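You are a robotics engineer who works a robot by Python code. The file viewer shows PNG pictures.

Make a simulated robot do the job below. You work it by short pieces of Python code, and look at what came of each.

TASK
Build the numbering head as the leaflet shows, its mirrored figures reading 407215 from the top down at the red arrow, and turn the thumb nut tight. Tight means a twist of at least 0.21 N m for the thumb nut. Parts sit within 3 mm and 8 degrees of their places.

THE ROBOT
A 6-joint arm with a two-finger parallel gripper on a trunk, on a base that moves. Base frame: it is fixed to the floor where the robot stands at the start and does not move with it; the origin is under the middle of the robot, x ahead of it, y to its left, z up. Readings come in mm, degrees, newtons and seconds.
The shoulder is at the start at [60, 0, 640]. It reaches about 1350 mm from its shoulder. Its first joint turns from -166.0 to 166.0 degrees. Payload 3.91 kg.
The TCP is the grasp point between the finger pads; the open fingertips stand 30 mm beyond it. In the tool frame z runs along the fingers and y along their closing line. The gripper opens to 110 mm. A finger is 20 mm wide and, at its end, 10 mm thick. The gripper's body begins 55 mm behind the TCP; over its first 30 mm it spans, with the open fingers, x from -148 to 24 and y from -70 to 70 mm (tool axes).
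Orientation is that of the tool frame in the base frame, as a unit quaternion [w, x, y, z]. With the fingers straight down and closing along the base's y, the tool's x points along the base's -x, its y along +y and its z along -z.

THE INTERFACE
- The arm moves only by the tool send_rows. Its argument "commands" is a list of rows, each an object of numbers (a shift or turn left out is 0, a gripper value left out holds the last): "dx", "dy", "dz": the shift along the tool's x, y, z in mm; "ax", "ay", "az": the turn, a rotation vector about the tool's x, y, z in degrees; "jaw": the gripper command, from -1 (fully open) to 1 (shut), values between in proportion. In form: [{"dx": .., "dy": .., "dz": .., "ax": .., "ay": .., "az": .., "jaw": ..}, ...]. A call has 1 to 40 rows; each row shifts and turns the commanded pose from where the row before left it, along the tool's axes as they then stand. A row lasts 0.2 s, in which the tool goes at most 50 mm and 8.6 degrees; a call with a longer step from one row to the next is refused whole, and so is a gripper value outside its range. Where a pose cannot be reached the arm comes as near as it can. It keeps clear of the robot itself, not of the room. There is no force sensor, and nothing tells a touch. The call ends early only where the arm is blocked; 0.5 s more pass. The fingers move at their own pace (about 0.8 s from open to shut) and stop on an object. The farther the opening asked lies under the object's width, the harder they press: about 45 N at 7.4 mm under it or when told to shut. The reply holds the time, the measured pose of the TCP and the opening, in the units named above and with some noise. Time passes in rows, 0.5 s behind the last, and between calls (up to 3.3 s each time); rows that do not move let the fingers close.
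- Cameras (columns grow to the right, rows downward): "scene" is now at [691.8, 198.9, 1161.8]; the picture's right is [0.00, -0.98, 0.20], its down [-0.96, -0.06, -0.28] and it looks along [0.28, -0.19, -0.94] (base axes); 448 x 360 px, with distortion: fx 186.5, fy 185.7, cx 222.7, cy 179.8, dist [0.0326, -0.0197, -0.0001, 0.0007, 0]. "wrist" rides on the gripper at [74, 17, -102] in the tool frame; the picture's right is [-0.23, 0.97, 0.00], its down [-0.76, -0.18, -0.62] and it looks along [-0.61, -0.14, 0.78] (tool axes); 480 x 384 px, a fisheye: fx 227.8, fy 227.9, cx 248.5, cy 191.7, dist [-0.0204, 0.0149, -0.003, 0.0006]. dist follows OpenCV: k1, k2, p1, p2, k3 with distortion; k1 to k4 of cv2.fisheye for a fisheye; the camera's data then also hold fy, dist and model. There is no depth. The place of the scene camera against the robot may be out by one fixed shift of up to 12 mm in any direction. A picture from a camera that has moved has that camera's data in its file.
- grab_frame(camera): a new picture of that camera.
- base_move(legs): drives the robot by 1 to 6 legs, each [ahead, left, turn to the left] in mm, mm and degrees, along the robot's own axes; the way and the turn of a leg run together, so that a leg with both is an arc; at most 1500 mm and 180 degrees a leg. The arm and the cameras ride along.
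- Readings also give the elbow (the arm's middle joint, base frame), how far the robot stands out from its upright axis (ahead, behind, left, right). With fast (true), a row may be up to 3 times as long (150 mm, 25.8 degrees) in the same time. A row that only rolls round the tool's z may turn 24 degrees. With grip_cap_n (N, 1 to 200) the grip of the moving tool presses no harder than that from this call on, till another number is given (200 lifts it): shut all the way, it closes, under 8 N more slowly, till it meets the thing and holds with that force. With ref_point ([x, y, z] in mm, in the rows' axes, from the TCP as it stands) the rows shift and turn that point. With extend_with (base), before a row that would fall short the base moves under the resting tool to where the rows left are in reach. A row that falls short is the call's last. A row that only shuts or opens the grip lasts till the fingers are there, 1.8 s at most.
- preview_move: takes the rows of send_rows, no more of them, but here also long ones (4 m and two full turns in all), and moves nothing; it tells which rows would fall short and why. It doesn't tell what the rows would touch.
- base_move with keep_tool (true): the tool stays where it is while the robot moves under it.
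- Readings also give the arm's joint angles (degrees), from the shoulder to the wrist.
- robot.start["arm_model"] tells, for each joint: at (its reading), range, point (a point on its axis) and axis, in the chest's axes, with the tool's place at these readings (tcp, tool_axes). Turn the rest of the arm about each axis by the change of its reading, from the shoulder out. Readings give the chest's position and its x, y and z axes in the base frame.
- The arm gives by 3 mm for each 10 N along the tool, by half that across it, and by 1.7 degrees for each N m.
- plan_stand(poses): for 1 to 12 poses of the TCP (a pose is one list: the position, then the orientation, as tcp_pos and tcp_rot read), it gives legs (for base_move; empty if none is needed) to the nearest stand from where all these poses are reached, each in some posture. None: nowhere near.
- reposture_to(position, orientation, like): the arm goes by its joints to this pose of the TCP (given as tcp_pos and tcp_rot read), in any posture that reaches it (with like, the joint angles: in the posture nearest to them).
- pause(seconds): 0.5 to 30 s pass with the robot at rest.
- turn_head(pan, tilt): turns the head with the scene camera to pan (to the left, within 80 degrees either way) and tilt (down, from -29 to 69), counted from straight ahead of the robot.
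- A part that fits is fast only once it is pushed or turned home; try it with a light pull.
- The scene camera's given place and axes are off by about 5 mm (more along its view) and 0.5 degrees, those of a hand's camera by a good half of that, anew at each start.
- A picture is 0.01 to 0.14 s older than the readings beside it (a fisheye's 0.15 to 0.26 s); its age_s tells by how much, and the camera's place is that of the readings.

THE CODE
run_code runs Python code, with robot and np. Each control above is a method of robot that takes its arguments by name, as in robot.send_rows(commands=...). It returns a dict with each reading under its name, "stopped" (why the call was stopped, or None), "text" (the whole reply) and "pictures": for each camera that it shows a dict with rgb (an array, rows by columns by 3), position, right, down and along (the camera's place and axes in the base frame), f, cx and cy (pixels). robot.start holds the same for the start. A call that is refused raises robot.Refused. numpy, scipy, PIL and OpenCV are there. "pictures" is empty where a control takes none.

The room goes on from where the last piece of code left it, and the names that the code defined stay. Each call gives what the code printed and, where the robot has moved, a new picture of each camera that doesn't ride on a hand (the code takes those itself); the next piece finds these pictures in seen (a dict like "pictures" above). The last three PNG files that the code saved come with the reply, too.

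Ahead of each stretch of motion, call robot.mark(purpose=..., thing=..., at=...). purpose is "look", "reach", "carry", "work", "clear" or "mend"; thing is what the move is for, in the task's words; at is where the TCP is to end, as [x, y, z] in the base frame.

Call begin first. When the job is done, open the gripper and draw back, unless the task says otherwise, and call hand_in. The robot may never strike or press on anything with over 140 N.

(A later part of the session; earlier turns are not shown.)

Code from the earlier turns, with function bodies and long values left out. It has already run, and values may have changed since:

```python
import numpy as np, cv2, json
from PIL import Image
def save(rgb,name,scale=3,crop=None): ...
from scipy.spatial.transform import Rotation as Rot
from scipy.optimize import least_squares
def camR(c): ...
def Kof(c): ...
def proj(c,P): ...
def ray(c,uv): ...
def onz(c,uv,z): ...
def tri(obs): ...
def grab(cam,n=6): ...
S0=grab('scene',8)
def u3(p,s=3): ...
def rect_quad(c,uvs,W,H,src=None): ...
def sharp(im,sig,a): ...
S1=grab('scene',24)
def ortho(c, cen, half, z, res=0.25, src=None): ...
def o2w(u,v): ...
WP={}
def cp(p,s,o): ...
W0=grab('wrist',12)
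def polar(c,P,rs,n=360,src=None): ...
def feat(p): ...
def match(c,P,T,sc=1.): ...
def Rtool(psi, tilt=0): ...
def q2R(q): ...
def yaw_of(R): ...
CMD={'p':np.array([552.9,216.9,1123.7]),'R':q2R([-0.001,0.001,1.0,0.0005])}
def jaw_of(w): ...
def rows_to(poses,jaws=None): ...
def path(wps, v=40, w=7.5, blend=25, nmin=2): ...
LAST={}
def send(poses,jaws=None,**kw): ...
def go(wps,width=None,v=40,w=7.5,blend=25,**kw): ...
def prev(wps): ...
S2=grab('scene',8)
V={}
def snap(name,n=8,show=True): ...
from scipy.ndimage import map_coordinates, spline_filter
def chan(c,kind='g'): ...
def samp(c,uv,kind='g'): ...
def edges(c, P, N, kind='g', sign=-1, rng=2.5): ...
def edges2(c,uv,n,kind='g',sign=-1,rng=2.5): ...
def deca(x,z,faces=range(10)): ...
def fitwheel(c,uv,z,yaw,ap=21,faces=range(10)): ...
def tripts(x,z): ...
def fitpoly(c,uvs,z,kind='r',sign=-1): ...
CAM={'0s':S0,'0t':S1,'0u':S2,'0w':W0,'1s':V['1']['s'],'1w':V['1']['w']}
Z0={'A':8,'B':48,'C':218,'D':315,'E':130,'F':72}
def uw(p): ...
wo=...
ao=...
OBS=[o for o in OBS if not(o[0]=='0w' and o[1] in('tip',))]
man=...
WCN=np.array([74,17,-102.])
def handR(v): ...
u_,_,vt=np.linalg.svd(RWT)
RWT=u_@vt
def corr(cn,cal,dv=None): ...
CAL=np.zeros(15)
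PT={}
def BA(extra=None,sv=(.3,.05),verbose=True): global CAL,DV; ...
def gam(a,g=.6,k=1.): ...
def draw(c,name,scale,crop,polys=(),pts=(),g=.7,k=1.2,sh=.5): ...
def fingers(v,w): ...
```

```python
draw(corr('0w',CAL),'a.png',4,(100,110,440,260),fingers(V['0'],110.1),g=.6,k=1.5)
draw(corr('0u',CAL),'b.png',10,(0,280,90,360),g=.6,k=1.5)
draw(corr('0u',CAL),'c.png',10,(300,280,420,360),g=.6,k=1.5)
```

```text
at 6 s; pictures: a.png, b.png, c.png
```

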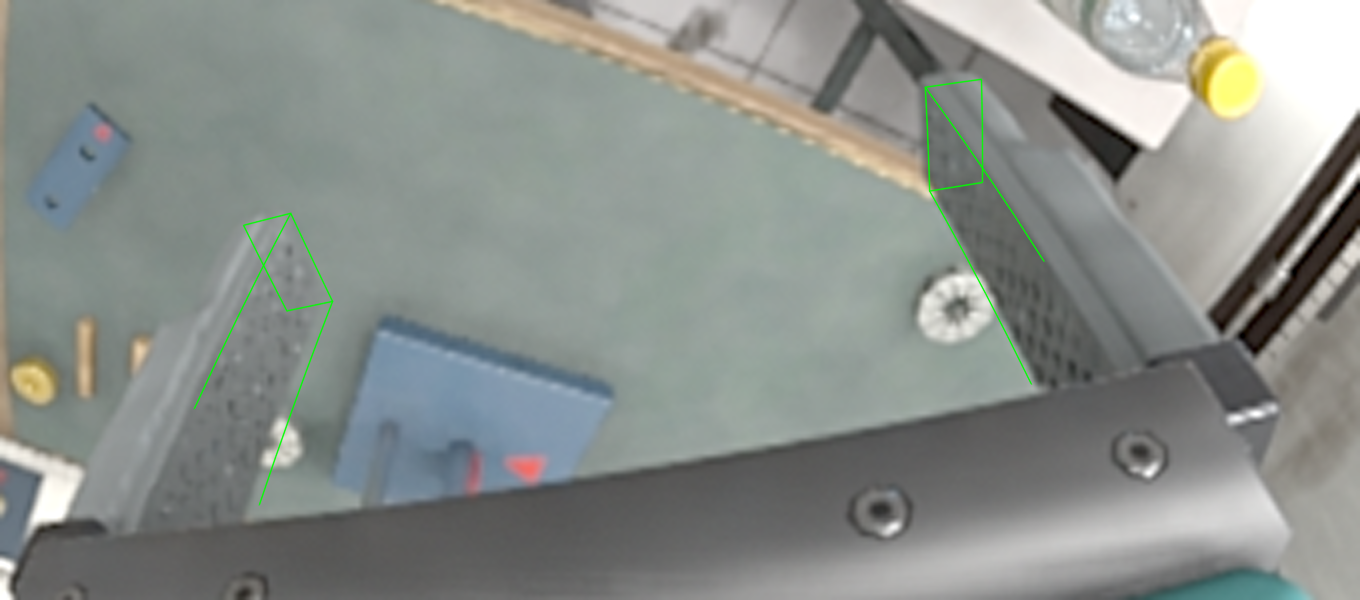

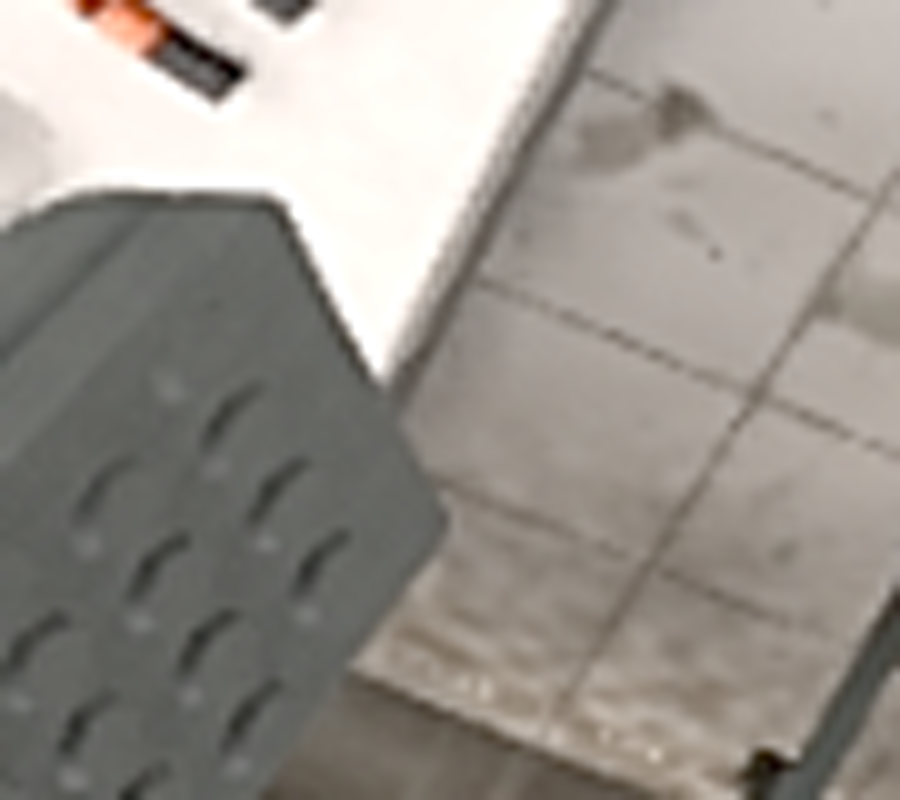

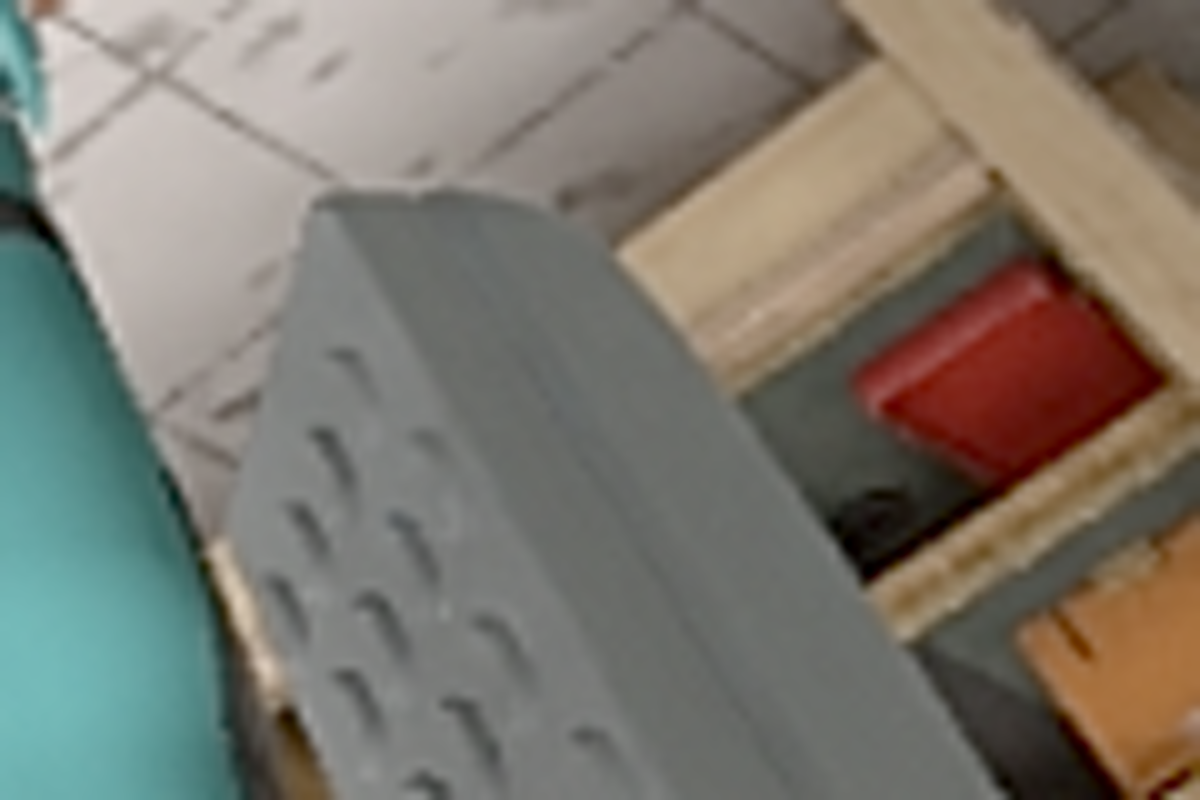

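```python
def corr(cn,cal,dv=None):
    c=dict(CAM[cn]); R=camR(c); u_,_,vt=np.linalg.svd(R); R=u_@vt; v=V[cn[:-1]]; p=c['position'].copy()
    if cn[-1]=='w': p=p+v['R']@cal[9:12]; R=R@Rot.from_rotvec(cal[12:15],degrees=True).as_matrix()
    else: p=p+cal[0:3]+R@cal[3:6]; R=R@Rot.from_rotvec(cal[6:9],degrees=True).as_matrix()
    if dv is not None:
        Q=Rot.from_rotvec(dv[3:],degrees=True).as_matrix(); p=v['p']+Q@(p-v['p'])+dv[:3]; R=Q@R
    c['position']=p; c['right'],c['down'],c['along']=R.T
    return c
V['0']['width']=110.1; V['0']['p']=np.array([552.9,216.9,1123.7])
FO=[('0u',-1,1,cp((280,198),10,(0,280)),.4),('0u',1,1,cp((447,520),10,(0,280)),.4),('0u',-1,-1,cp((312,200),10,(300,280)),.4),('0u',1,-1,cp((226,530),10,(300,280)),.7),
('1s',-1,1,cp((343,107),4,(0,260)),.7),('1s',1,1,cp((399,250),4,(0,260)),.7),('1s',-1,-1,cp((1051,101),4,(0,260)),.5),
('1w',1,1,cp((917,97),6,(140,120)),.6),('1w',-1,1,cp((943,255),6,(140,120)),1.5),('1w',1,-1,cp((383,213),6,(140,120)),1),('1w',-1,-1,cp((438,345),6,(140,120)),1),
('0w',1,1,cp((921,78),4,(100,110)),.7),('0w',-1,1,cp((930,188),4,(100,110)),1.),('0w',1,-1,cp((283,210),4,(100,110)),1),('0w',-1,-1,cp((322,290),4,(100,110)),1)]
FP=dict(a=9.7,z=30.,o=0.)
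def fing_extra(cal,dv,P,show):
    out=[]; a,o,z=P['fing']
    for cn,sx,sy,uv,sg in FO:
        v=V[cn[:-1]]; c=corr(cn,cal); e=proj(c,v['p']+v['R']@[sx*a,sy*(v['width']/2+o),z])[0]-uv; out.append(e/sg)
        if show: print('finger',cn,sx,sy,e)
    out.append([(a-10)/1,o/.7,(z-30)/.5])
    return np.concatenate(out)
PT['fing']=np.array([10,0,30.])
import inspect
def BA(extra=None,sv=(.3,.05),verbose=True):
    global CAL,DV
    names=sorted({o[1] for o in OBS}); vs=sorted({o[0][:-1] for o in OBS})
    for n in names:
        if n not in PT:
            ob=[(corr(o[0],CAL),o[2]) for o in OBS if o[1]==n]
            PT[n]=tri(ob)[0] if len(ob)>1 else onz(ob[0][0],ob[0][1],868)[0]
    names=names+['fing']
    pri=np.r_[[10]*3,4,4,6,[.6]*3,[3]*3,[.35]*3]
    by={}
    for o in OBS: by.setdefault(o[0],[]).append(o)
    def f(x,show=False):
        cal=x[:15]; dv=dict(zip(vs,x[15:15+6*len(vs)].reshape(-1,6))); P=dict(zip(names,x[15+6*len(vs):].reshape(-1,3)))
        out=[cal/pri]+[d/np.repeat(sv,3) for d in dv.values()]
        for cn,os_ in by.items():
            c=corr(cn,cal,dv[cn[:-1]]); e=proj(c,[P[o[1]] for o in os_])-np.array([o[2] for o in os_])
            out.append((e/np.array([o[3] for o in os_])[:,None]).ravel())
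            if show: print(cn,' '.join('%s(%.1f,%.1f)'%(o[1],*q) for o,q in zip(os_,e)))
        for grp in (list('ABCDEF'),['tip','a1','a2','cFL','cNL','cNR','cFR']):
            z=np.array([P[k][2] for k in grp if k in P]); out.append((z-z.mean())/.3)
        out.append((P['stud'][:2]-P['sh'][:2])/.3)
        if extra: out.append(extra(cal,dv,P,show))
        return np.concatenate(out)
    x0=np.r_[CAL,np.zeros(6*len(vs)),np.concatenate([PT[n] for n in names])]
    r=least_squares(f,x0,loss='soft_l1',f_scale=2.,x_scale='jac',max_nfev=40); x=r.x
    sd=np.sqrt(np.diag(np.linalg.pinv(r.jac.T@r.jac)))
    CAL=x[:15]; DV=dict(zip(vs,x[15:15+6*len(vs)].reshape(-1,6)))
    if verbose: f(x,True)
    print('cost',r.cost,'cal',CAL,'\nsd',sd[:15]); print(DV)
    for n,p,s in zip(names,x[15+6*len(vs):].reshape(-1,3),sd[15+6*len(vs):].reshape(-1,3)):
        PT[n]=p
        if verbose: print(n,p,s)
BA(fing_extra)
```

```text
0s A(0.0,0.1) B(0.1,-0.0) C(0.0,-0.1) D(0.1,-0.0) E(-0.0,-0.0) F(-0.0,0.1) tip(-0.4,0.0) a1(0.1,-0.0) a2(0.2,0.1) cFL(-0.6,-0.2) cNL(-0.7,0.2) cNR(-0.2,-0.2) stud(0.2,0.2) sh(0.6,-1.2) p2(0.1,0.1) nut(-0.1,-0.1) h1(0.1,0.2) h2(0.1,0.2) leafBL(-0.2,-0.4) leafBR(-0.0,0.1)
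0t E(0.0,-0.1) F(0.0,-0.0) tip(0.1,0.1) a1(-0.0,-0.1) a2(-0.1,-0.1) cFL(-0.2,-0.4) cNR(-0.2,0.1) cFR(-0.3,0.8) stud(-0.2,0.2) sh(-0.0,-0.2) p2(-0.0,-0.1) nut(0.3,0.2) leafBL(0.0,0.3) leafBR(-0.5,-0.1) leafTR(0.0,-0.0)
0w A(0.3,0.0) a1(-0.1,0.2) a2(-0.7,-0.3) cNL(0.1,-0.1) cNR(-0.7,0.4) nut(0.2,-0.0) h1(-0.2,-0.0) h2(-0.1,-0.1) leafBR(-0.5,0.3) leafTR(0.0,-0.0) matNR(0.3,-0.2)
1s A(0.0,0.1) B(-0.0,-0.0) D(-0.0,-0.0) E(-0.0,0.1) tip(0.2,0.0) a1(0.1,-0.1) a2(0.1,-0.0) cFL(-0.4,0.7) cNL(-0.2,0.5) cFR(-0.5,0.1) sh(-0.2,-0.2) leafBL(-0.1,-0.0)
1w A(-0.1,0.1) B(0.1,-0.1) C(0.0,-0.1) E(-0.0,0.0) tip(0.1,-0.1) a1(0.1,-0.2) a2(0.1,0.2) cFL(-1.4,0.4) cNL(-0.7,0.3) cFR(-0.8,1.1) stud(-0.2,-0.0) sh(0.3,-0.2) leafBL(-0.1,0.0)
0u h1(-0.2,-0.3) h2(-0.1,-0.3) matNR(0.3,0.0)
finger 0u -1 1 [-0.48  0.32]
finger 0u 1 1 [0.17 0.53]
finger 0u -1 -1 [ 0.14 -0.47]
finger 0u 1 -1 [-0.31 -0.34]
finger 1s -1 1 [ 1.49 -0.12]
finger 1s 1 1 [-0.17 -0.38]
finger 1s -1 -1 [-0.49 -0.05]
finger 1w 1 1 [0.53 0.19]
finger 1w -1 1 [-0.44 -2.3 ]
finger 1w 1 -1 [-0.95 -0.28]
finger 1w -1 -1 [-1.55 -0.64]
finger 0w 1 1 [0.27 0.66]
finger 0w -1 1 [-0.94 -2.84]
finger 0w 1 -1 [-0.12  0.13]
finger 0w -1 -1 [-0.09  0.51]
cost 38.287182301939445 cal [ 3.82 -9.73 -0.36  6.96  0.68  3.42 -0.31 -0.05  0.34  0.61 -0.13  0.18 -0.31  0.14  0.2 ] 
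sd [0.23 0.3  0.68 0.29 0.42 0.33 0.09 0.09 0.04 0.35 0.37 0.6  0.1  0.08 0.08]
{'0': array([-0.01, -0.12,  0.05, -0.02, -0.02, -0.03]), '1': array([ 0.01,  0.12, -0.05, -0.  ,  0.  ,  0.01])}
A [784.2  354.75 873.89] [0.4  0.42 0.73]
B [928.18 314.31 873.98] [0.51 0.38 0.77]
C [984.12 351.06 873.85] [0.72 0.52 0.79]
D [964.98 230.09 873.9 ] [0.61 0.36 0.77]
E [908.22  29.2  873.74] [0.65 0.64 0.73]
F [791.11 -37.21 873.9 ] [0.59 0.81 0.79]
a1 [852.46 109.27 877.86] [0.53 0.48 0.75]
a2 [834.42 122.32 878.01] [0.5  0.46 0.76]
cFL [905.11  93.96 877.77] [0.81 0.75 0.8 ]
cFR [830.3  -10.06 877.87] [0.92 1.11 0.8 ]
cNL [801.46 168.11 877.82] [0.7  0.67 0.8 ]
cNR [728.19  64.06 877.85] [0.74 0.76 0.8 ]
h1 [594.11 -48.81 868.13] [0.88 2.34 2.68]
h2 [612.77 -85.81 868.34] [0.85 2.83 2.84]
leafBL [970.92  11.17 854.02] [1.23 1.43 1.64]
leafBR [ 727.43 -321.66  858.4 ] [1.41 6.28 4.07]
leafTR [ 847.63 -408.52 1114.29] [3.86 9.44 2.33]
matNR [462.97 -17.45 868.94] [1.61 2.83 3.54]
nut [ 715.3  -172.24  876.46] [1.08 3.54 3.17]
p2 [792.64  43.97 957.52] [1.52 1.87 3.69]
sh [816.44  78.   946.36] [0.55 0.62 0.87]
stud [816.51  78.04 969.77] [0.57 0.63 1.2 ]
tip [830.32  97.56 877.9 ] [0.52 0.51 0.76]
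fing [ 9.25  0.58 29.99] [0.11 0.17 0.49]
at 6 s; pictures: none, as the robot has not moved
```

```python
r=go([((985.5,352,930),Rtool(56.5))],width=56)
print(r['joint angles'],r['chest axes'])
v=snap('2'); CAM['2s']=v['s']; CAM['2w']=v['w']
for cn in ('2s','2w'):
    c=corr(cn,CAL)
    print(cn,{k:proj(c,PT[k])[0] for k in ('A','B','C','D','E','stud')})
x,e,p=fitwheel(corr('2s',CAL),proj(corr('2s',CAL),PT['C']),873.9,218); print(x,e)
x,e,p=fitwheel(corr('2w',CAL),proj(corr('2w',CAL),PT['C']),873.9,218); print(x,e)
```

```text
t 8.3 tcp [984.0, 350.8, 934.9] err [-1.5 -1.2  4.9] rot err [-0.1  -0.05 -0.12] yaw 56.6 w 55.7 stopped None
[-20.8, 43.7, 0.0, 39.6, 0.1, 96.3, -35.8] [[1.0, 0.0, -0.0059], [0.0, 1.0, -0.0019], [0.0059, 0.0019, 1.0]]
2s {'A': array([-13.62, 351.78]), 'B': array([157.16, 323.63]), 'C': array([193.8 , 242.39]), 'D': array([273.51, 369.83]), 'E': array([309.61, 456.11]), 'stud': array([ 226.15, -113.62])}
2w {'A': array([428.03,  -6.54]), 'B': array([265.63,  52.92]), 'C': array([248.4 , 137.16]), 'D': array([140.84,  22.26]), 'E': array([  38.26, -105.19]), 'stud': array([  78.43, -265.55])}
[984.77 351.54  20.6  216.78] 0.23371350821156314
[985.4  352.62  20.85 217.05] 0.16632809656872868
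at 8 s; pictures: scene, s.png, w.png
```

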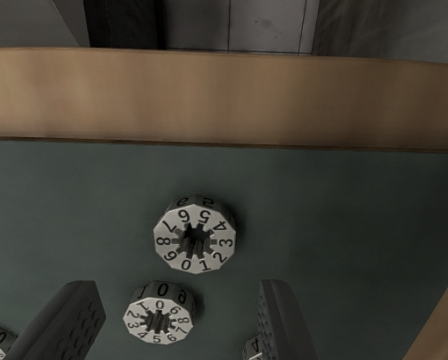

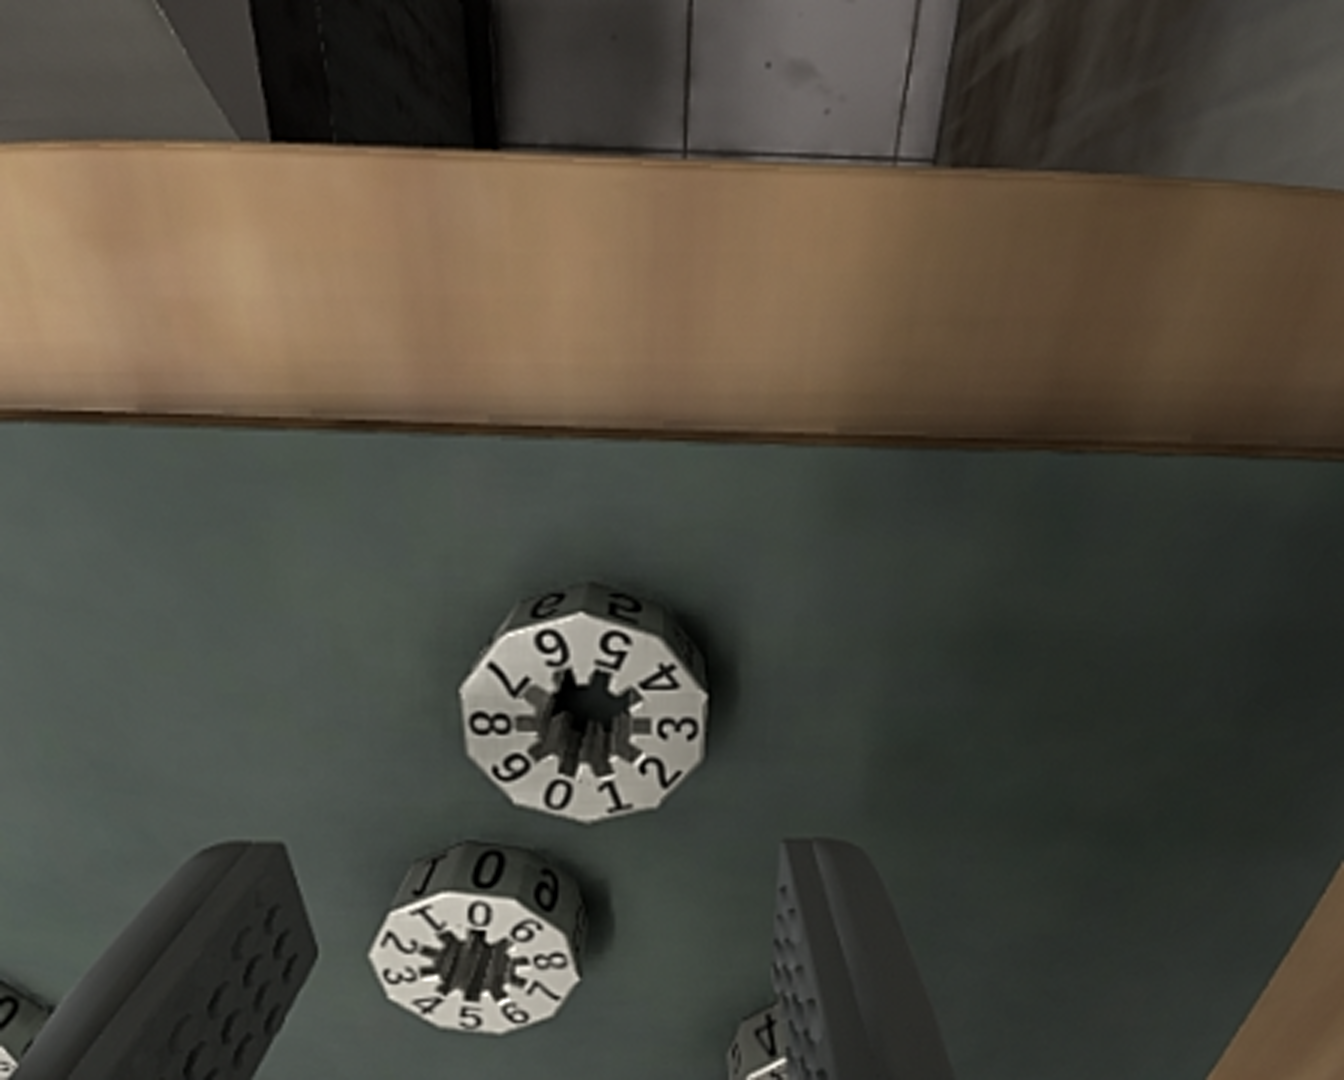

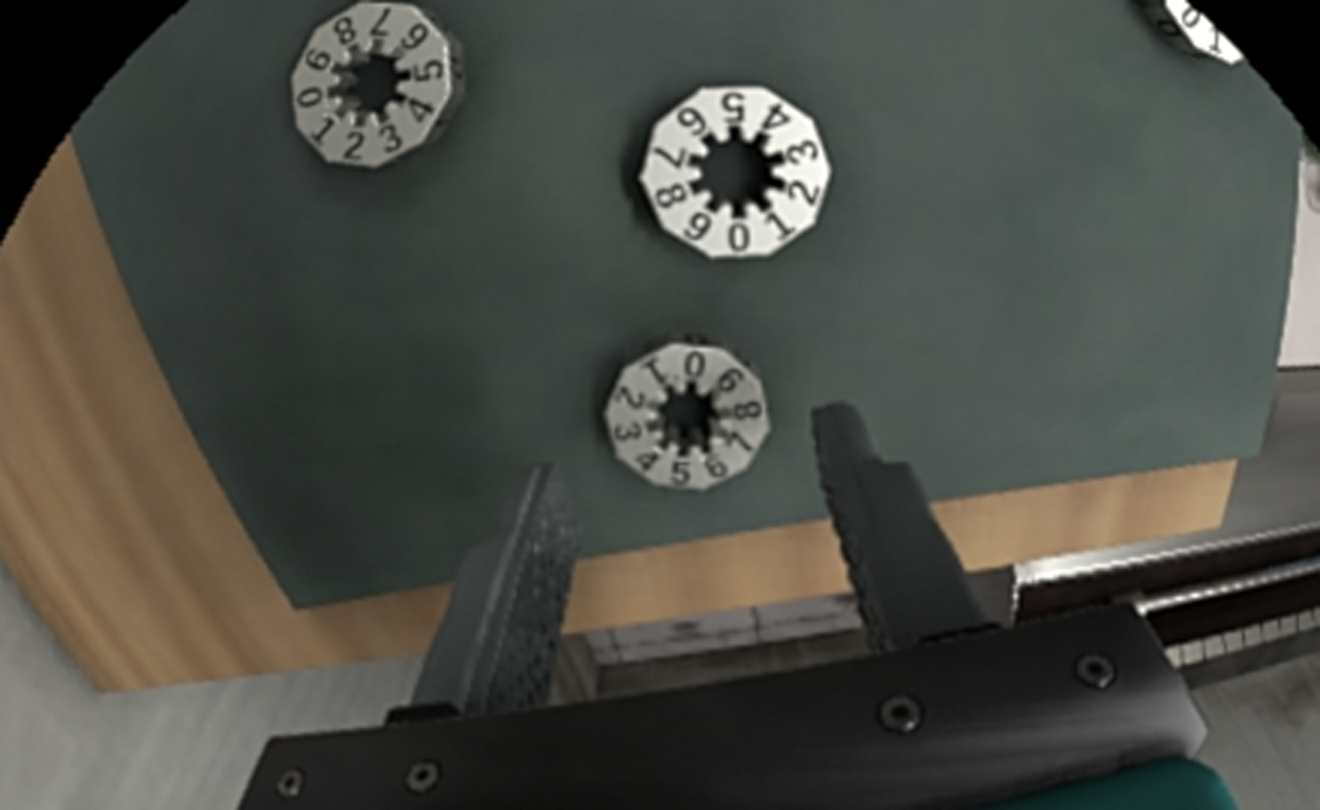

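```python
def addwheels(cn,ks,z=None):
    c=corr(cn,CAL)
    for k in ks:
        x,e,p=fitwheel(c,proj(c,PT[k]),PT[k][2],Z0[k]); print(cn,k,x,round(e,2)); OBS.append((cn,k,p,.15))
addwheels('2s','BC'); addwheels('2w','BCD')
FO+=[('2s',-1,1,u3((285,843)),.6),('2s',1,1,u3((319,950)),.6),('2s',-1,-1,u3((782,839)),.6),('2w',1,1,uw((811,409)),.7)]
BA(fing_extra)
def wheelpolys(x,z,h):
    a=np.radians(x[3]+18+36*np.arange(11)); r=x[2]/np.cos(np.radians(18))
    top=np.c_[x[0]+r*np.cos(a),x[1]+r*np.sin(a),np.full(11,z)]
    return [top,top-[0,0,h]]
def circ(p,r,n=40):
    a=np.linspace(0,2*np.pi,n+1); return np.c_[p[0]+r*np.cos(a),p[1]+r*np.sin(a),np.full(n+1,p[2])]
c=corr('2s',CAL,DV['2']); po=[]
for k in 'BC':
    x,e,p=fitwheel(c,proj(c,PT[k]),PT[k][2],Z0[k]); print(k,x); po+=wheelpolys(x,PT[k][2],12)+[circ(PT[k],8),circ(PT[k],11)]
draw(c,'a.png',7,(110,185,250,355),po)
```

```text
2s B [929.49 315.41  20.7   46.43] 0.3
2s C [984.74 351.51  20.61 216.77] 0.24
2w B [930.57 316.18  20.63  46.99] 0.13
2w C [985.42 352.64  20.86 217.03] 0.17
2w D [967.53 233.4   20.69 313.51] 0.11
0s A(0.0,0.1) B(0.0,-0.2) C(0.1,-0.0) D(-0.2,-0.0) E(0.1,0.0) F(0.0,0.1) tip(-0.2,0.1) a1(0.2,0.0) a2(0.3,0.1) cFL(-0.6,-0.1) cNL(-0.6,0.2) cNR(-0.1,-0.1) stud(0.4,0.3) sh(0.7,-1.1) p2(0.1,0.2) nut(-0.1,0.0) h1(0.0,0.1) h2(0.1,0.1) leafBL(-0.1,-0.3) leafBR(-0.0,0.1)
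0t E(0.0,-0.1) F(-0.0,-0.1) tip(0.1,0.1) a1(-0.0,-0.0) a2(-0.1,-0.1) cFL(-0.2,-0.4) cNR(-0.2,0.1) cFR(-0.2,0.8) stud(-0.1,0.3) sh(-0.0,-0.1) p2(-0.0,-0.2) nut(0.3,0.1) leafBL(0.1,0.3) leafBR(-0.4,-0.2) leafTR(0.1,-0.0)
0w A(0.2,-0.0) a1(-0.0,0.1) a2(-0.6,-0.4) cNL(0.1,-0.2) cNR(-0.6,0.4) nut(0.2,-0.0) h1(-0.1,-0.0) h2(0.0,-0.1) leafBR(-0.5,0.3) leafTR(0.0,-0.1) matNR(0.4,-0.2)
1s A(-0.1,0.1) B(0.1,0.1) D(-0.2,-0.3) E(-0.0,0.2) tip(0.2,0.1) a1(0.1,0.0) a2(0.1,0.0) cFL(-0.4,0.7) cNL(-0.1,0.5) cFR(-0.6,0.1) sh(-0.3,-0.0) leafBL(-0.1,0.0)
1w A(-0.2,0.2) B(0.1,0.1) C(-0.0,-0.3) E(0.1,0.1) tip(0.2,0.1) a1(0.2,-0.0) a2(0.2,0.3) cFL(-1.2,0.5) cNL(-0.6,0.5) cFR(-0.7,1.3) stud(-0.1,0.2) sh(0.6,0.0) leafBL(0.0,0.1)
0u h1(-0.1,-0.2) h2(-0.0,-0.2) matNR(0.3,0.0)
2s B(0.1,-0.1) C(-0.1,-0.1)
2w B(0.2,-0.0) C(-0.2,0.0) D(-0.3,-0.3)
finger 0u -1 1 [-0.26  0.25]
finger 0u 1 1 [0.28 0.36]
finger 0u -1 -1 [-0.02 -0.55]
finger 0u 1 -1 [-0.46 -0.58]
finger 1s -1 1 [ 0.64 -0.48]
finger 1s 1 1 [-1.   -0.82]
finger 1s -1 -1 [-0.58 -0.41]
finger 1w 1 1 [1.23 0.26]
finger 1w -1 1 [ 0.19 -2.4 ]
finger 1w 1 -1 [-0.33 -0.24]
finger 1w -1 -1 [-1.01 -0.75]
finger 0w 1 1 [0.55 0.82]
finger 0w -1 1 [-0.7  -2.86]
finger 0w 1 -1 [0.76 0.1 ]
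finger 0w -1 -1 [0.7  0.36]
finger 2s -1 1 [-0.02  0.53]
finger 2s 1 1 [0.53 1.46]
finger 2s -1 -1 [1.24 0.59]
finger 2w 1 1 [-0.66  0.12]
cost 81.40353974497668 cal [ 4.2  -9.89  0.72  6.77  0.3   4.07 -0.33  0.01  0.3   1.55 -0.39 -1.1  -0.34  0.15  0.2 ] 
sd [0.16 0.24 0.65 0.24 0.36 0.31 0.08 0.08 0.03 0.3  0.28 0.58 0.09 0.06 0.07]
{'0': array([-0.19,  0.01,  0.33,  0.01, -0.05, -0.01]), '1': array([ 1.23,  0.7 , -0.04, -0.  , -0.01,  0.07]), '2': array([-0.45, -0.73, -0.27, -0.03, -0.  , -0.03])}
A [785.22 355.35 873.59] [0.37 0.42 0.64]
B [929.75 314.78 874.24] [0.4  0.37 0.6 ]
C [984.99 351.1  874.49] [0.42 0.39 0.61]
D [967.1  230.77 873.28] [0.47 0.39 0.68]
E [910.17  28.25 873.29] [0.56 0.57 0.67]
F [792.41 -38.28 873.76] [0.54 0.7  0.68]
a1 [854.05 108.66 877.29] [0.48 0.45 0.69]
a2 [835.9  121.78 877.45] [0.46 0.45 0.69]
cFL [907.02  93.33 877.2 ] [0.76 0.73 0.74]
cFR [831.88 -11.42 877.3 ] [0.91 1.05 0.74]
cNL [802.68 167.8  877.26] [0.69 0.67 0.73]
cNR [729.2   63.22 877.28] [0.72 0.73 0.74]
h1 [594.37 -50.73 866.91] [0.86 2.33 2.69]
h2 [613.21 -88.02 867.09] [0.83 2.82 2.86]
leafBL [973.46   9.93 853.16] [1.16 1.4  1.61]
leafBR [ 728.63 -325.37  857.45] [1.38 6.28 4.1 ]
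leafTR [ 849.75 -413.68 1114.98] [3.87 9.5  2.33]
matNR [462.14 -19.63 867.12] [1.61 2.83 3.57]
nut [ 716.34 -174.83  875.59] [1.06 3.56 3.21]
p2 [794.03  43.1  957.29] [1.53 1.87 3.71]
sh [817.74  77.29 946.23] [0.54 0.61 0.85]
stud [817.78  77.35 970.03] [0.57 0.62 1.19]
tip [831.78  96.87 877.33] [0.47 0.48 0.69]
fing [ 9.28  0.91 30.03] [0.1  0.15 0.49]
B [929.65 314.74  20.66  46.48]
C [985.01 351.04  20.46 216.82]
at 8 s; pictures: a.png
```

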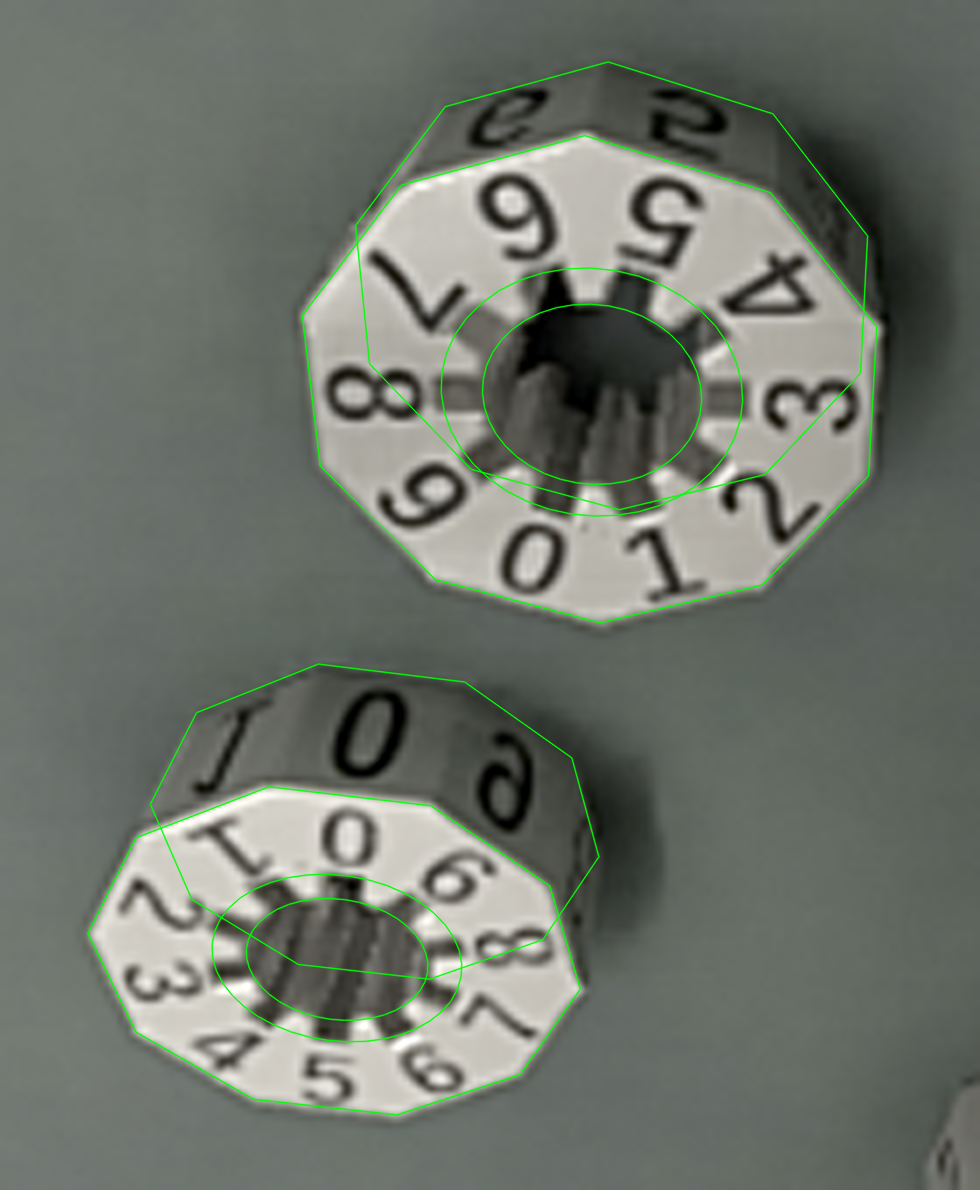

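```python
BA(fing_extra,sv=(1.,.12),verbose=False)
print({k:PT[k] for k in list('ABCDEF')+['sh','stud','tip','fing']})
def seen_from(view,P):
    # where a point of the adjusted world lies in the readings' frame of that view
    d=DV[view]; v=V[view]; Q=Rot.from_rotvec(d[3:],degrees=True).as_matrix()
    return v['p']+Q.T@(P-v['p']-d[:3])
print(seen_from('2',PT['C']),seen_from('1',PT['sh']),seen_from('0',PT['sh']))
def hand_p(v): return v['w']['position']-v['R']@WCN
for k in V: print(k,V[k]['p'],V[k]['R'].T@(V[k]['w']['position']-V[k]['p']),V[k]['R'].T@(V[k]['s']['position']-V[k]['p']), Rot.from_matrix(V[k]['R'].T@camR(V[k]['w'])@RWT.T).as_rotvec(degrees=True))
```

```text
cost 64.3665230444608 cal [ 4.25 -9.99  0.17  6.63  0.46  3.84 -0.45  0.01  0.31  1.07 -0.43 -1.38 -0.15  0.11  0.23] 
sd [0.16 0.24 0.86 0.25 0.43 0.49 0.1  0.08 0.03 0.41 0.29 0.66 0.12 0.06 0.08]
{'0': array([-0.29,  0.02,  0.92, -0.08, -0.1 , -0.  ]), '1': array([ 1.45,  0.95, -0.09, -0.08,  0.09,  0.1 ]), '2': array([-0.99, -0.97, -0.81, -0.12, -0.04, -0.09])}
{'A': array([784.75, 355.04, 873.42]), 'B': array([929.21, 314.45, 873.89]), 'C': array([984.44, 350.68, 874.09]), 'D': array([966.45, 230.47, 873.17]), 'E': array([909.85,  27.54, 873.18]), 'F': array([791.86, -39.14, 873.58]), 'sh': array([817.53,  76.92, 946.46]), 'stud': array([817.6 ,  76.98, 970.07]), 'tip': array([831.34,  96.38, 877.41]), 'fing': array([ 9.25,  0.81, 30.04])}
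[985.38 351.77 874.9 ] [815.93  76.17 946.26] [817.51  77.17 944.88]
0 [ 552.9  216.9 1123.7] [  74.24   16.16 -102.52] [-138.86  -17.65  -38.41] [ 0.02  0.09 -0.11]
1 [ 848.6  249.3 1043. ] [  74.97   16.63 -102.67] [-72.13  -0.15 -22.49] [-0.02 -0.09  0.11]
2 [984.  350.8 934.9] [  73.84   16.97 -102.04] [-72.16   0.15 -21.73] [-0.18  0.04  0.18]
at 8 s; pictures: none, as the robot has not moved
```

```python
for s_,w_ in (('0u','0w'),('1s','1w'),('2s','2w')):
    s,w=CAM[s_],CAM[w_]; Rh=camR(w)@RWT.T
    print(Rh.T@(s['position']-w['position']),Rot.from_matrix(Rh.T@camR(s)).as_euler('zyx',degrees=True))
for i in range(3):
    r=robot.grab_frame(camera='scene'); print(r['time_s'],r['tcp_pos'],r['tcp_rot'],r['head pan, tilt'],r['pictures']['scene']['position'],r['pictures']['scene']['age_s'])
print(LAST['tcp_pos'],LAST['tcp_rot'],LAST['time_s'], LAST['pictures'].keys())
```

```text
[-146.58  -16.04   79.75] [-90.    19.97   0.14]
[-147.02  -16.53   80.41] [-90.18  20.07   0.19]
[-146.1   -16.62   80.16] [-90.15  20.03   0.22]
Traceback (most recent call last):
  File "code18", line 6, in <module>
    r=robot.grab_frame(camera='scene'); print(r['time_s'],r['tcp_pos'],r['tcp_rot'],r['head pan, tilt'],r['pictures']['scene']['position'],r['pictures']['scene']['age_s'])
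                                              ~^^^^^^^^^^
KeyError: 'time_s'
at 8 s; pictures: none, as the robot has not moved
```

```python
def orth(M): u_,_,vt=np.linalg.svd(M); return u_@vt
V['0']['s']=S2
def nominal():
    global WCN,RWT,SCN,RST
    ks=[k for k in V if V[k].get('std',True)]
    RWT=orth(np.mean([V[k]['R'].T@camR(V[k]['w']) for k in ks],0)); RST=orth(np.mean([V[k]['R'].T@camR(V[k]['s']) for k in ks],0))
    WCN=np.mean([V[k]['R'].T@(V[k]['w']['position']-V[k]['p']) for k in ks],0); SCN=np.mean([V[k]['R'].T@(V[k]['s']['position']-V[k]['p']) for k in ks],0)
def fuse(v):
    if v.get('std',True):
        v['hR']=orth(v['R']+camR(v['w'])@RWT.T+camR(v['s'])@RST.T)
        v['hp']=(v['p']+v['w']['position']-v['hR']@WCN+v['s']['position']-v['hR']@SCN)/3
    else:
        v['hR']=orth(v['R']+camR(v['w'])@RWT.T); v['hp']=(v['p']+v['w']['position']-v['hR']@WCN)/2
nominal(); print(WCN,SCN)
for k in V: fuse(V[k])
V['0a']=dict(V['0'],std=False); V['0b']=dict(V['0'],std=False)
CAM['0as']=CAM.pop('0s'); CAM['0bs']=CAM.pop('0t'); CAM['0s']=CAM.pop('0u')
ren={'0s':'0as','0t':'0bs','0u':'0s'}
OBS=[(ren.get(o[0],o[0]),)+o[1:] for o in OBS]; FO=[(ren.get(o[0],o[0]),)+o[1:] for o in FO]
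def hand(view,dv=None):
    v=V[view]; p,R=v['hp'],v['hR']
    if dv is not None: p=p+dv[:3]; R=Rot.from_rotvec(dv[3:],degrees=True).as_matrix()@R
    return p,R
def corr(cn,cal=None,dv=None):
    cal=CAL if cal is None else cal
    c=dict(CAM[cn]); v=V[cn[:-1]]; hp,hR=hand(cn[:-1],dv)
    if cn[-1]=='w': p=hp+hR@(WCN+cal[9:12]); R=hR@RWT@Rot.from_rotvec(cal[12:15],degrees=True).as_matrix()
    else:
        if v.get('std',True): sp,sR=SCN,RST
        else: sp,sR=v['hR'].T@(c['position']-v['hp']),v['hR'].T@orth(camR(c))
        R=hR@sR; p=hp+hR@sp+cal[0:3]+R@cal[3:6]; R=R@Rot.from_rotvec(cal[6:9],degrees=True).as_matrix()
    c['position']=p; c['right'],c['down'],c['along']=R.T
    return c
def fing_extra(cal,dv,P,show):
    out=[]; a,o,z=P['fing']; cs={}
    for cn,sx,sy,uv,sg in FO:
        v=V[cn[:-1]]
        if cn not in cs: cs[cn]=corr(cn,cal)
        e=proj(cs[cn],v['hp']+v['hR']@[sx*a,sy*(v['width']/2+o),z])[0]-uv; out.append(e/sg)
        if show: print('finger',cn,sx,sy,e)
    out.append([(a-10)/1,o/.7,(z-30)/.5])
    return np.concatenate(out)
def snap(name,n=8,show=True,std=True):
    s=grab('scene',n); w=grab('wrist',n)
    V[name]=dict(s=s,w=w,p=np.array(LAST['tcp_pos']),R=q2R(LAST['tcp_rot']),cp=CMD['p'].copy(),cR=CMD['R'].copy(),width=LAST['width'],std=std)
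    fuse(V[name]); CAM[name+'s']=s; CAM[name+'w']=w
    for c in (s,w):
        for kind in 'grby': chan(c,kind)
    if show:
        save(np.clip(sharp(s['avg'],1,.5)*1.2,0,255).astype(np.uint8),'s.png',3); save(np.clip(sharp(w['avg'],1,.5)*1.2,0,255).astype(np.uint8),'w.png',3,(20,0,460,270))
    v=V[name]; print('hand',v['hp'],'off',v['hp']-v['cp'],'rot off',Rot.from_matrix(v['cR'].T@v['hR']).as_rotvec(degrees=True))
    return v
BA(fing_extra,sv=(.5,.08))
def seen_from(view,P):
    p,R=hand(view,DV[view]); v=V[view]; return v['hp']+v['hR']@(R.T@(P-p))
print(seen_from('2',PT['C']),V['2']['hp']-V['2']['cp'])
```

```text
[  74.35   16.59 -102.41] [-72.18   0.13 -22.25]
0as A(0.1,0.1) B(0.0,-0.2) C(0.1,-0.0) D(-0.2,-0.0) E(0.0,-0.0) F(-0.0,0.1) tip(-0.3,0.0) a1(0.2,0.0) a2(0.2,0.1) cFL(-0.6,-0.1) cNL(-0.6,0.2) cNR(-0.1,-0.1) stud(0.3,0.2) sh(0.6,-1.2) p2(0.0,0.1) nut(-0.1,0.0) h1(-0.2,0.1) h2(-0.2,0.1) leafBL(-0.1,-0.3) leafBR(-0.1,0.2)
0bs E(0.0,-0.1) F(0.0,-0.0) tip(0.1,0.1) a1(-0.0,0.0) a2(-0.1,-0.0) cFL(-0.2,-0.4) cNR(-0.2,0.1) cFR(-0.2,0.8) stud(-0.2,0.4) sh(-0.0,-0.1) p2(-0.0,-0.1) nut(0.4,0.1) leafBL(0.1,0.3) leafBR(-0.4,-0.2) leafTR(0.1,-0.0)
0w A(0.1,-0.0) a1(0.1,0.2) a2(-0.5,-0.3) cNL(0.2,-0.1) cNR(-0.6,0.5) nut(0.2,0.0) h1(-0.1,-0.1) h2(0.0,-0.2) leafBR(-0.5,0.3) leafTR(0.0,-0.1) matNR(0.3,-0.2)
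1s A(-0.1,0.1) B(0.1,0.1) D(-0.1,-0.2) E(-0.0,0.1) tip(0.2,0.0) a1(0.1,-0.0) a2(0.1,-0.0) cFL(-0.4,0.8) cNL(-0.2,0.5) cFR(-0.6,0.0) sh(-0.4,-0.1) leafBL(-0.1,0.0)
1w A(-0.2,0.2) B(0.1,0.0) C(-0.0,-0.3) E(0.1,0.1) tip(0.1,0.0) a1(0.2,-0.1) a2(0.2,0.3) cFL(-1.3,0.5) cNL(-0.6,0.4) cFR(-0.8,1.2) stud(-0.2,0.2) sh(0.4,0.0) leafBL(0.0,0.0)
0s h1(0.1,-0.2) h2(0.2,-0.1) matNR(0.2,0.0)
2s B(0.1,-0.0) C(-0.1,-0.0)
2w B(0.2,0.0) C(-0.1,0.1) D(-0.2,-0.2)
finger 0s -1 1 [-0.55  0.18]
finger 0s 1 1 [0.05 0.31]
finger 0s -1 -1 [ 0.24 -0.25]
finger 0s 1 -1 [-0.29 -0.25]
finger 1s -1 1 [ 1.44 -0.09]
finger 1s 1 1 [-0.31 -0.61]
finger 1s -1 -1 [-0.11  0.23]
finger 1w 1 1 [ 0.76 -0.08]
finger 1w -1 1 [-0.24 -2.63]
finger 1w 1 -1 [-0.98 -0.6 ]
finger 1w -1 -1 [-1.64 -1.01]
finger 0w 1 1 [-0.34  0.55]
finger 0w -1 1 [-1.46 -3.13]
finger 0w 1 -1 [0.18 0.29]
finger 0w -1 -1 [0.2  0.48]
finger 2s -1 1 [ 0.01 -0.33]
finger 2s 1 1 [0.32 0.3 ]
finger 2s -1 -1 [-0.61 -0.17]
finger 2w 1 1 [-0.18  0.27]
cost 58.462813822139594 cal [ 4.39 -9.34  1.26  7.07  0.3   4.54 -0.39  0.05  0.22  1.47 -0.02 -1.22 -0.35  0.08  0.15] 
sd [0.16 0.21 0.92 0.26 0.4  0.74 0.09 0.09 0.07 0.36 0.29 0.59 0.1  0.07 0.1 ]
{'0': array([-0.21, -0.01,  0.25, -0.02,  0.01,  0.01]), '0a': array([-0.14, -0.08,  0.23,  0.01, -0.08, -0.03]), '0b': array([ 0.06,  0.16,  0.14, -0.  , -0.04,  0.05]), '1': array([ 1.39,  0.55, -0.26, -0.03,  0.02,  0.08]), '2': array([-0.63, -0.64, -0.38, -0.05, -0.01, -0.09])}
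A [785.19 354.97 873.66] [0.48 0.47 0.7 ]
B [929.62 314.62 874.13] [0.54 0.42 0.69]
C [985.01 351.09 874.18] [0.59 0.47 0.69]
D [967.01 230.63 873.4 ] [0.63 0.42 0.74]
E [910.51  28.14 873.43] [0.77 0.61 0.73]
F [792.84 -38.71 873.77] [0.74 0.78 0.75]
a1 [854.26 108.56 877.51] [0.63 0.48 0.75]
a2 [836.11 121.68 877.68] [0.6  0.47 0.75]
cFL [907.22  93.3  877.43] [0.89 0.75 0.8 ]
cFR [832.26 -11.64 877.54] [1.05 1.1  0.8 ]
cNL [802.84 167.63 877.48] [0.76 0.68 0.79]
cNR [729.43  62.97 877.51] [0.81 0.78 0.8 ]
h1 [594.28 -51.6  866.31] [0.96 2.44 2.78]
h2 [613.18 -89.12 866.34] [0.94 2.95 2.97]
leafBL [973.76   9.89 853.31] [1.31 1.43 1.66]
leafBR [ 729.24 -328.27  856.57] [1.57 6.54 4.21]
leafTR [ 852.04 -418.79 1115.06] [ 4.22 10.09  2.43]
matNR [461.81 -20.25 866.9 ] [1.64 2.88 3.6 ]
nut [ 716.78 -176.44  875.02] [1.2  3.71 3.26]
p2 [794.4   43.05 957.59] [1.6  1.9  3.74]
sh [818.11  77.3  946.52] [0.68 0.64 0.89]
stud [818.17  77.36 970.12] [0.7  0.65 1.21]
tip [832.03  96.77 877.58] [0.62 0.51 0.76]
fing [ 9.28  0.89 30.04] [0.1  0.14 0.49]
[985.62 351.78 874.55] [-1.58 -0.98  4.6 ]
at 8 s; pictures: none, as the robot has not moved
```

```python
robot.mark(purpose='reach',thing='first wheel (5)',at=[985.6,351.8,897.5])
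r=go([((987.2,352.8,893.0),Rtool(54.8))],v=25)
def grip(cap=30):
    return send([(CMD['p'],CMD['R'])],[1.],grip_cap_n=cap)
v=snap('3',show=False)
for cn in ('3s','3w'):
    c=corr(cn); print(fitwheel(c,proj(c,PT['C']),874.5,217,faces=[0,1,4,5,6,9] if cn=='3w' else [3,4,5,6,7,8]))
r=grip()
v=snap('4')
```

```text
t 9.4 tcp [984.5, 352.2, 895.5] err [-2.7 -0.6  2.5] rot err [-0.1  -0.05 -0.33] yaw 55.1 w 55.7 stopped None
hand [984.83 352.05 895.56] off [-2.37 -0.75  2.56] rot off [-0.17  0.03 -0.29]
(array([986.42, 351.99,  20.41, 216.47]), np.float64(0.37290967855655155), array([177.43, 323.89]))
(array([983.38, 349.69,  20.48, 216.18]), np.float64(0.21026284812962526), array([248.63, 159.94]))
t 10.3 tcp [984.2, 352.2, 895.0] err [-3.  -0.6  2. ] rot err [-0.    0.26 -0.38] yaw 55.2 w 41.9 stopped None
hand [984.11 352.27 894.76] off [-3.09 -0.53  1.76] rot off [-0.17  0.24 -0.32]
at 10 s; pictures: scene, s.png, w.png
```

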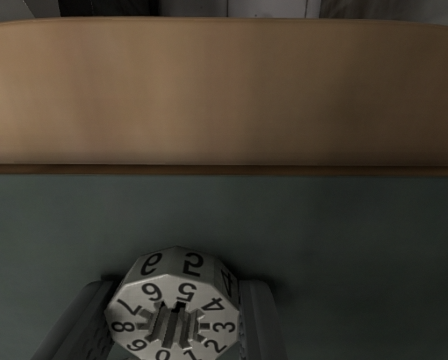

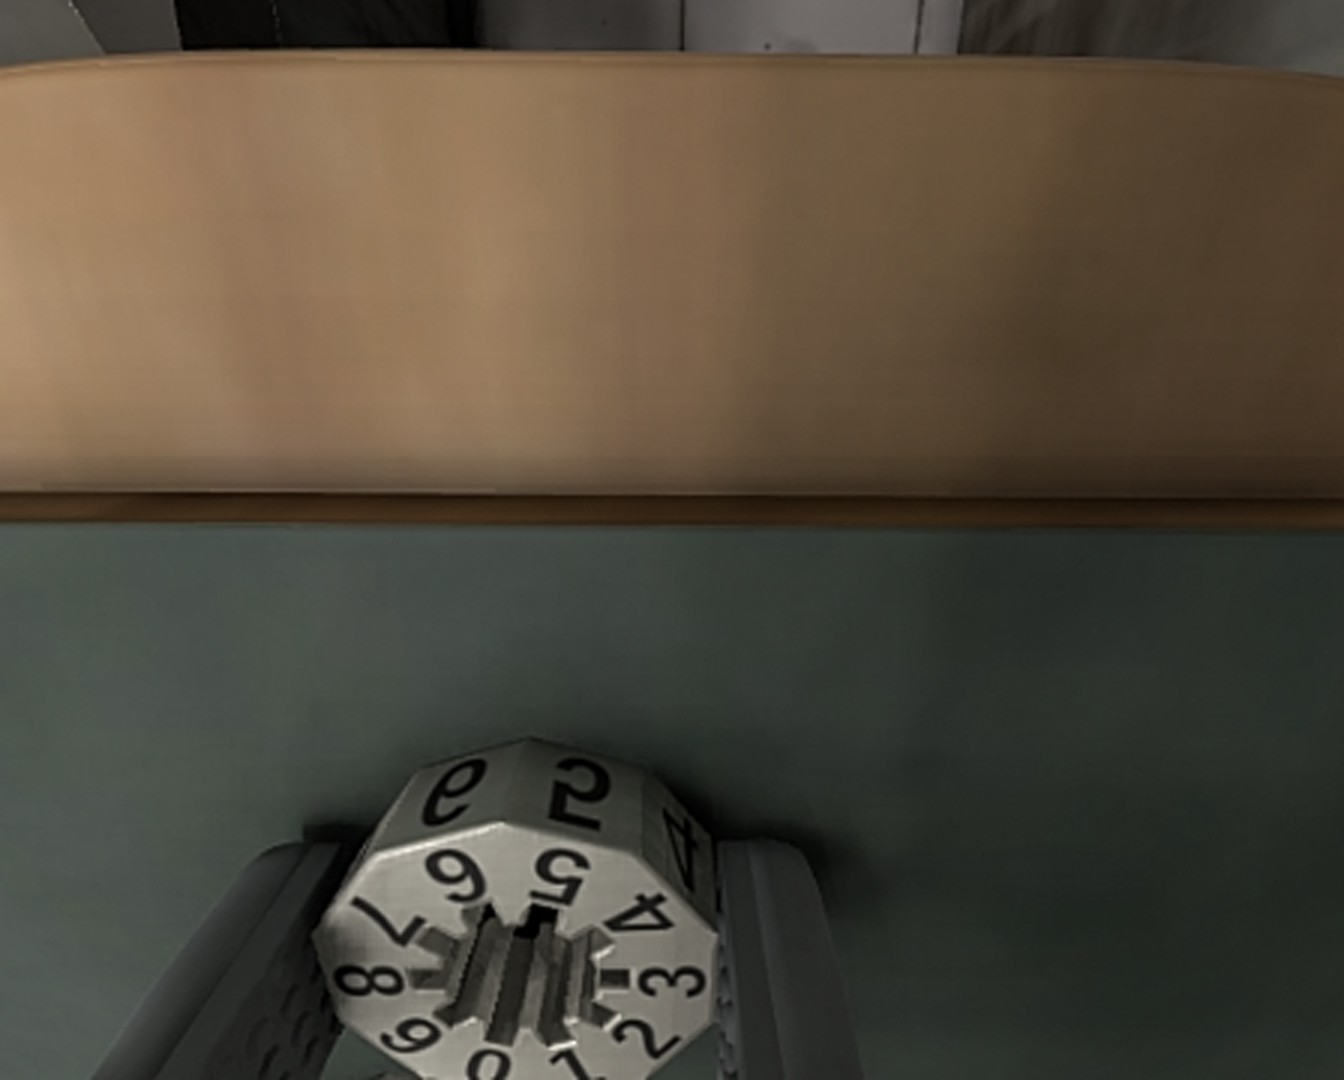

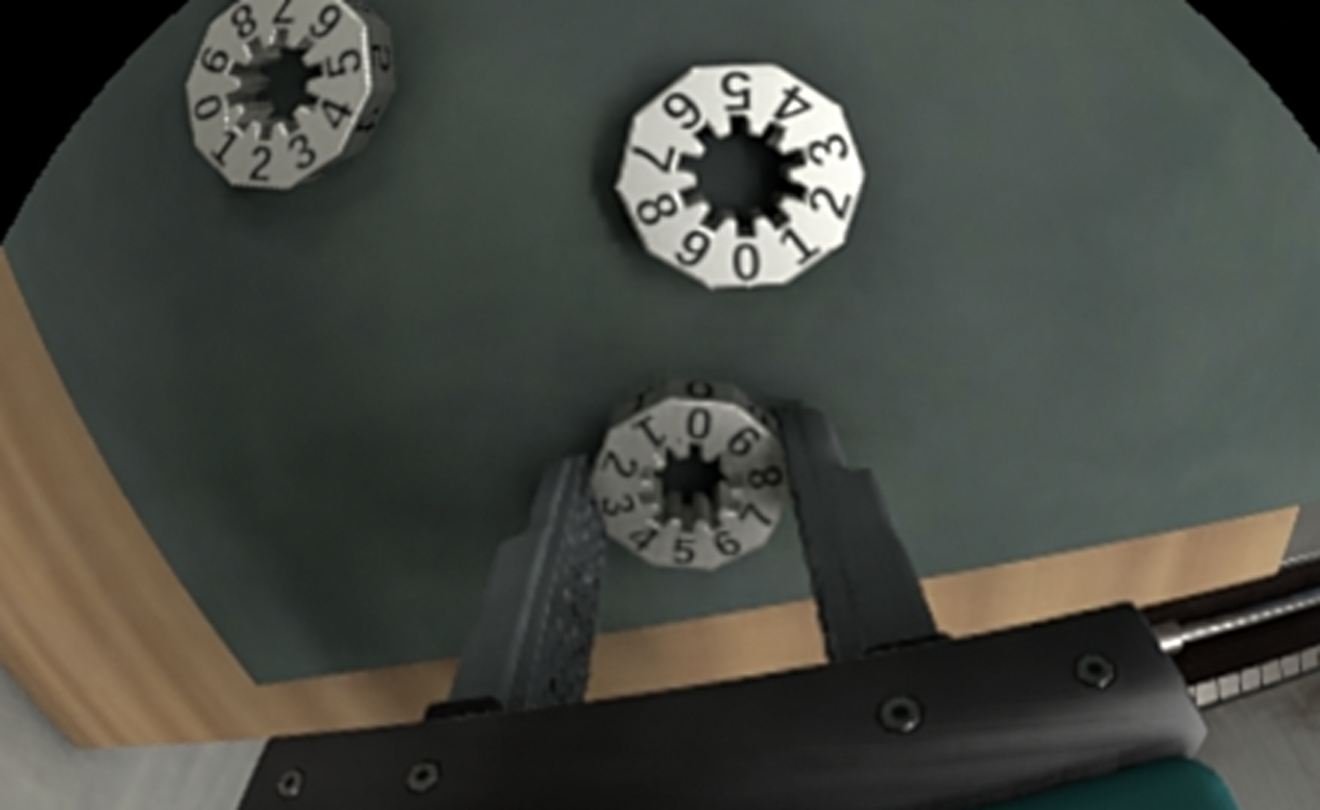

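```python
r=robot.grab_frame(camera='wrist'); print(r.keys(), r['text'])
v5=snap('5',show=False)
for cam in 'sw':
    a,b=V['4'][cam],V['5'][cam]; print(a['position'],b['position'],a['age_s'],b['age_s'],np.abs(a['avg']-b['avg']).mean())
for vn in '345':
    for cam in 'sw':
        c=corr(vn+cam); print(vn,cam,fitwheel(c,proj(c,PT['C']),873,217,faces=[0,1,4,5,6,9] if cam=='w' else [3,4,5,6,7,8]))
    c=corr(vn+'w'); print('B',fitwheel(c,proj(c,PT['B']),873,47))
```

```text
dict_keys(['stopped', 'text', 'taken', 'pictures']) taken
hand [984.11 352.27 894.76] off [-3.09 -0.53  1.76] rot off [-0.17  0.24 -0.32]
[1025.7  411.6  916.9] [1025.7  411.6  916.9] 0.027 0.027 0.3017919
[928.1 301.  997.1] [928.1 301.  997.1] 0.251 0.251 0.63117135
3 s (array([984.6 , 350.34,  21.17, 216.46]), np.float64(0.3743608675128242), array([177.43, 323.9 ]))
3 w (array([984.05, 350.29,  20.72, 216.15]), np.float64(0.21101474127875158), array([248.62, 159.94]))
B (array([929.37, 314.42,  20.41,  46.3 ]), np.float64(0.1675318249680396), array([267.33,  57.79]))
4 s (array([984.05, 352.19,  20.32, 216.78]), np.float64(0.567508610627139), array([174.02, 323.45]))
4 w (array([983.95, 352.27,  21.13, 216.99]), np.float64(0.1620991754092599), array([250.05, 162.84]))
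B (array([929.01, 314.67,  20.89,  46.3 ]), np.float64(0.1650656305183319), array([267.09,  58.52]))
5 s (array([984.  , 352.14,  20.36, 216.75]), np.float64(0.5303909637639721), array([173.99, 323.6 ]))
5 w (array([983.95, 352.26,  21.13, 217.08]), np.float64(0.17539745899215994), array([250.03, 162.84]))
B (array([929.01, 314.67,  20.88,  46.29]), np.float64(0.16299983427476858), array([267.08,  58.52]))
at 10 s; pictures: none, as the robot has not moved
```

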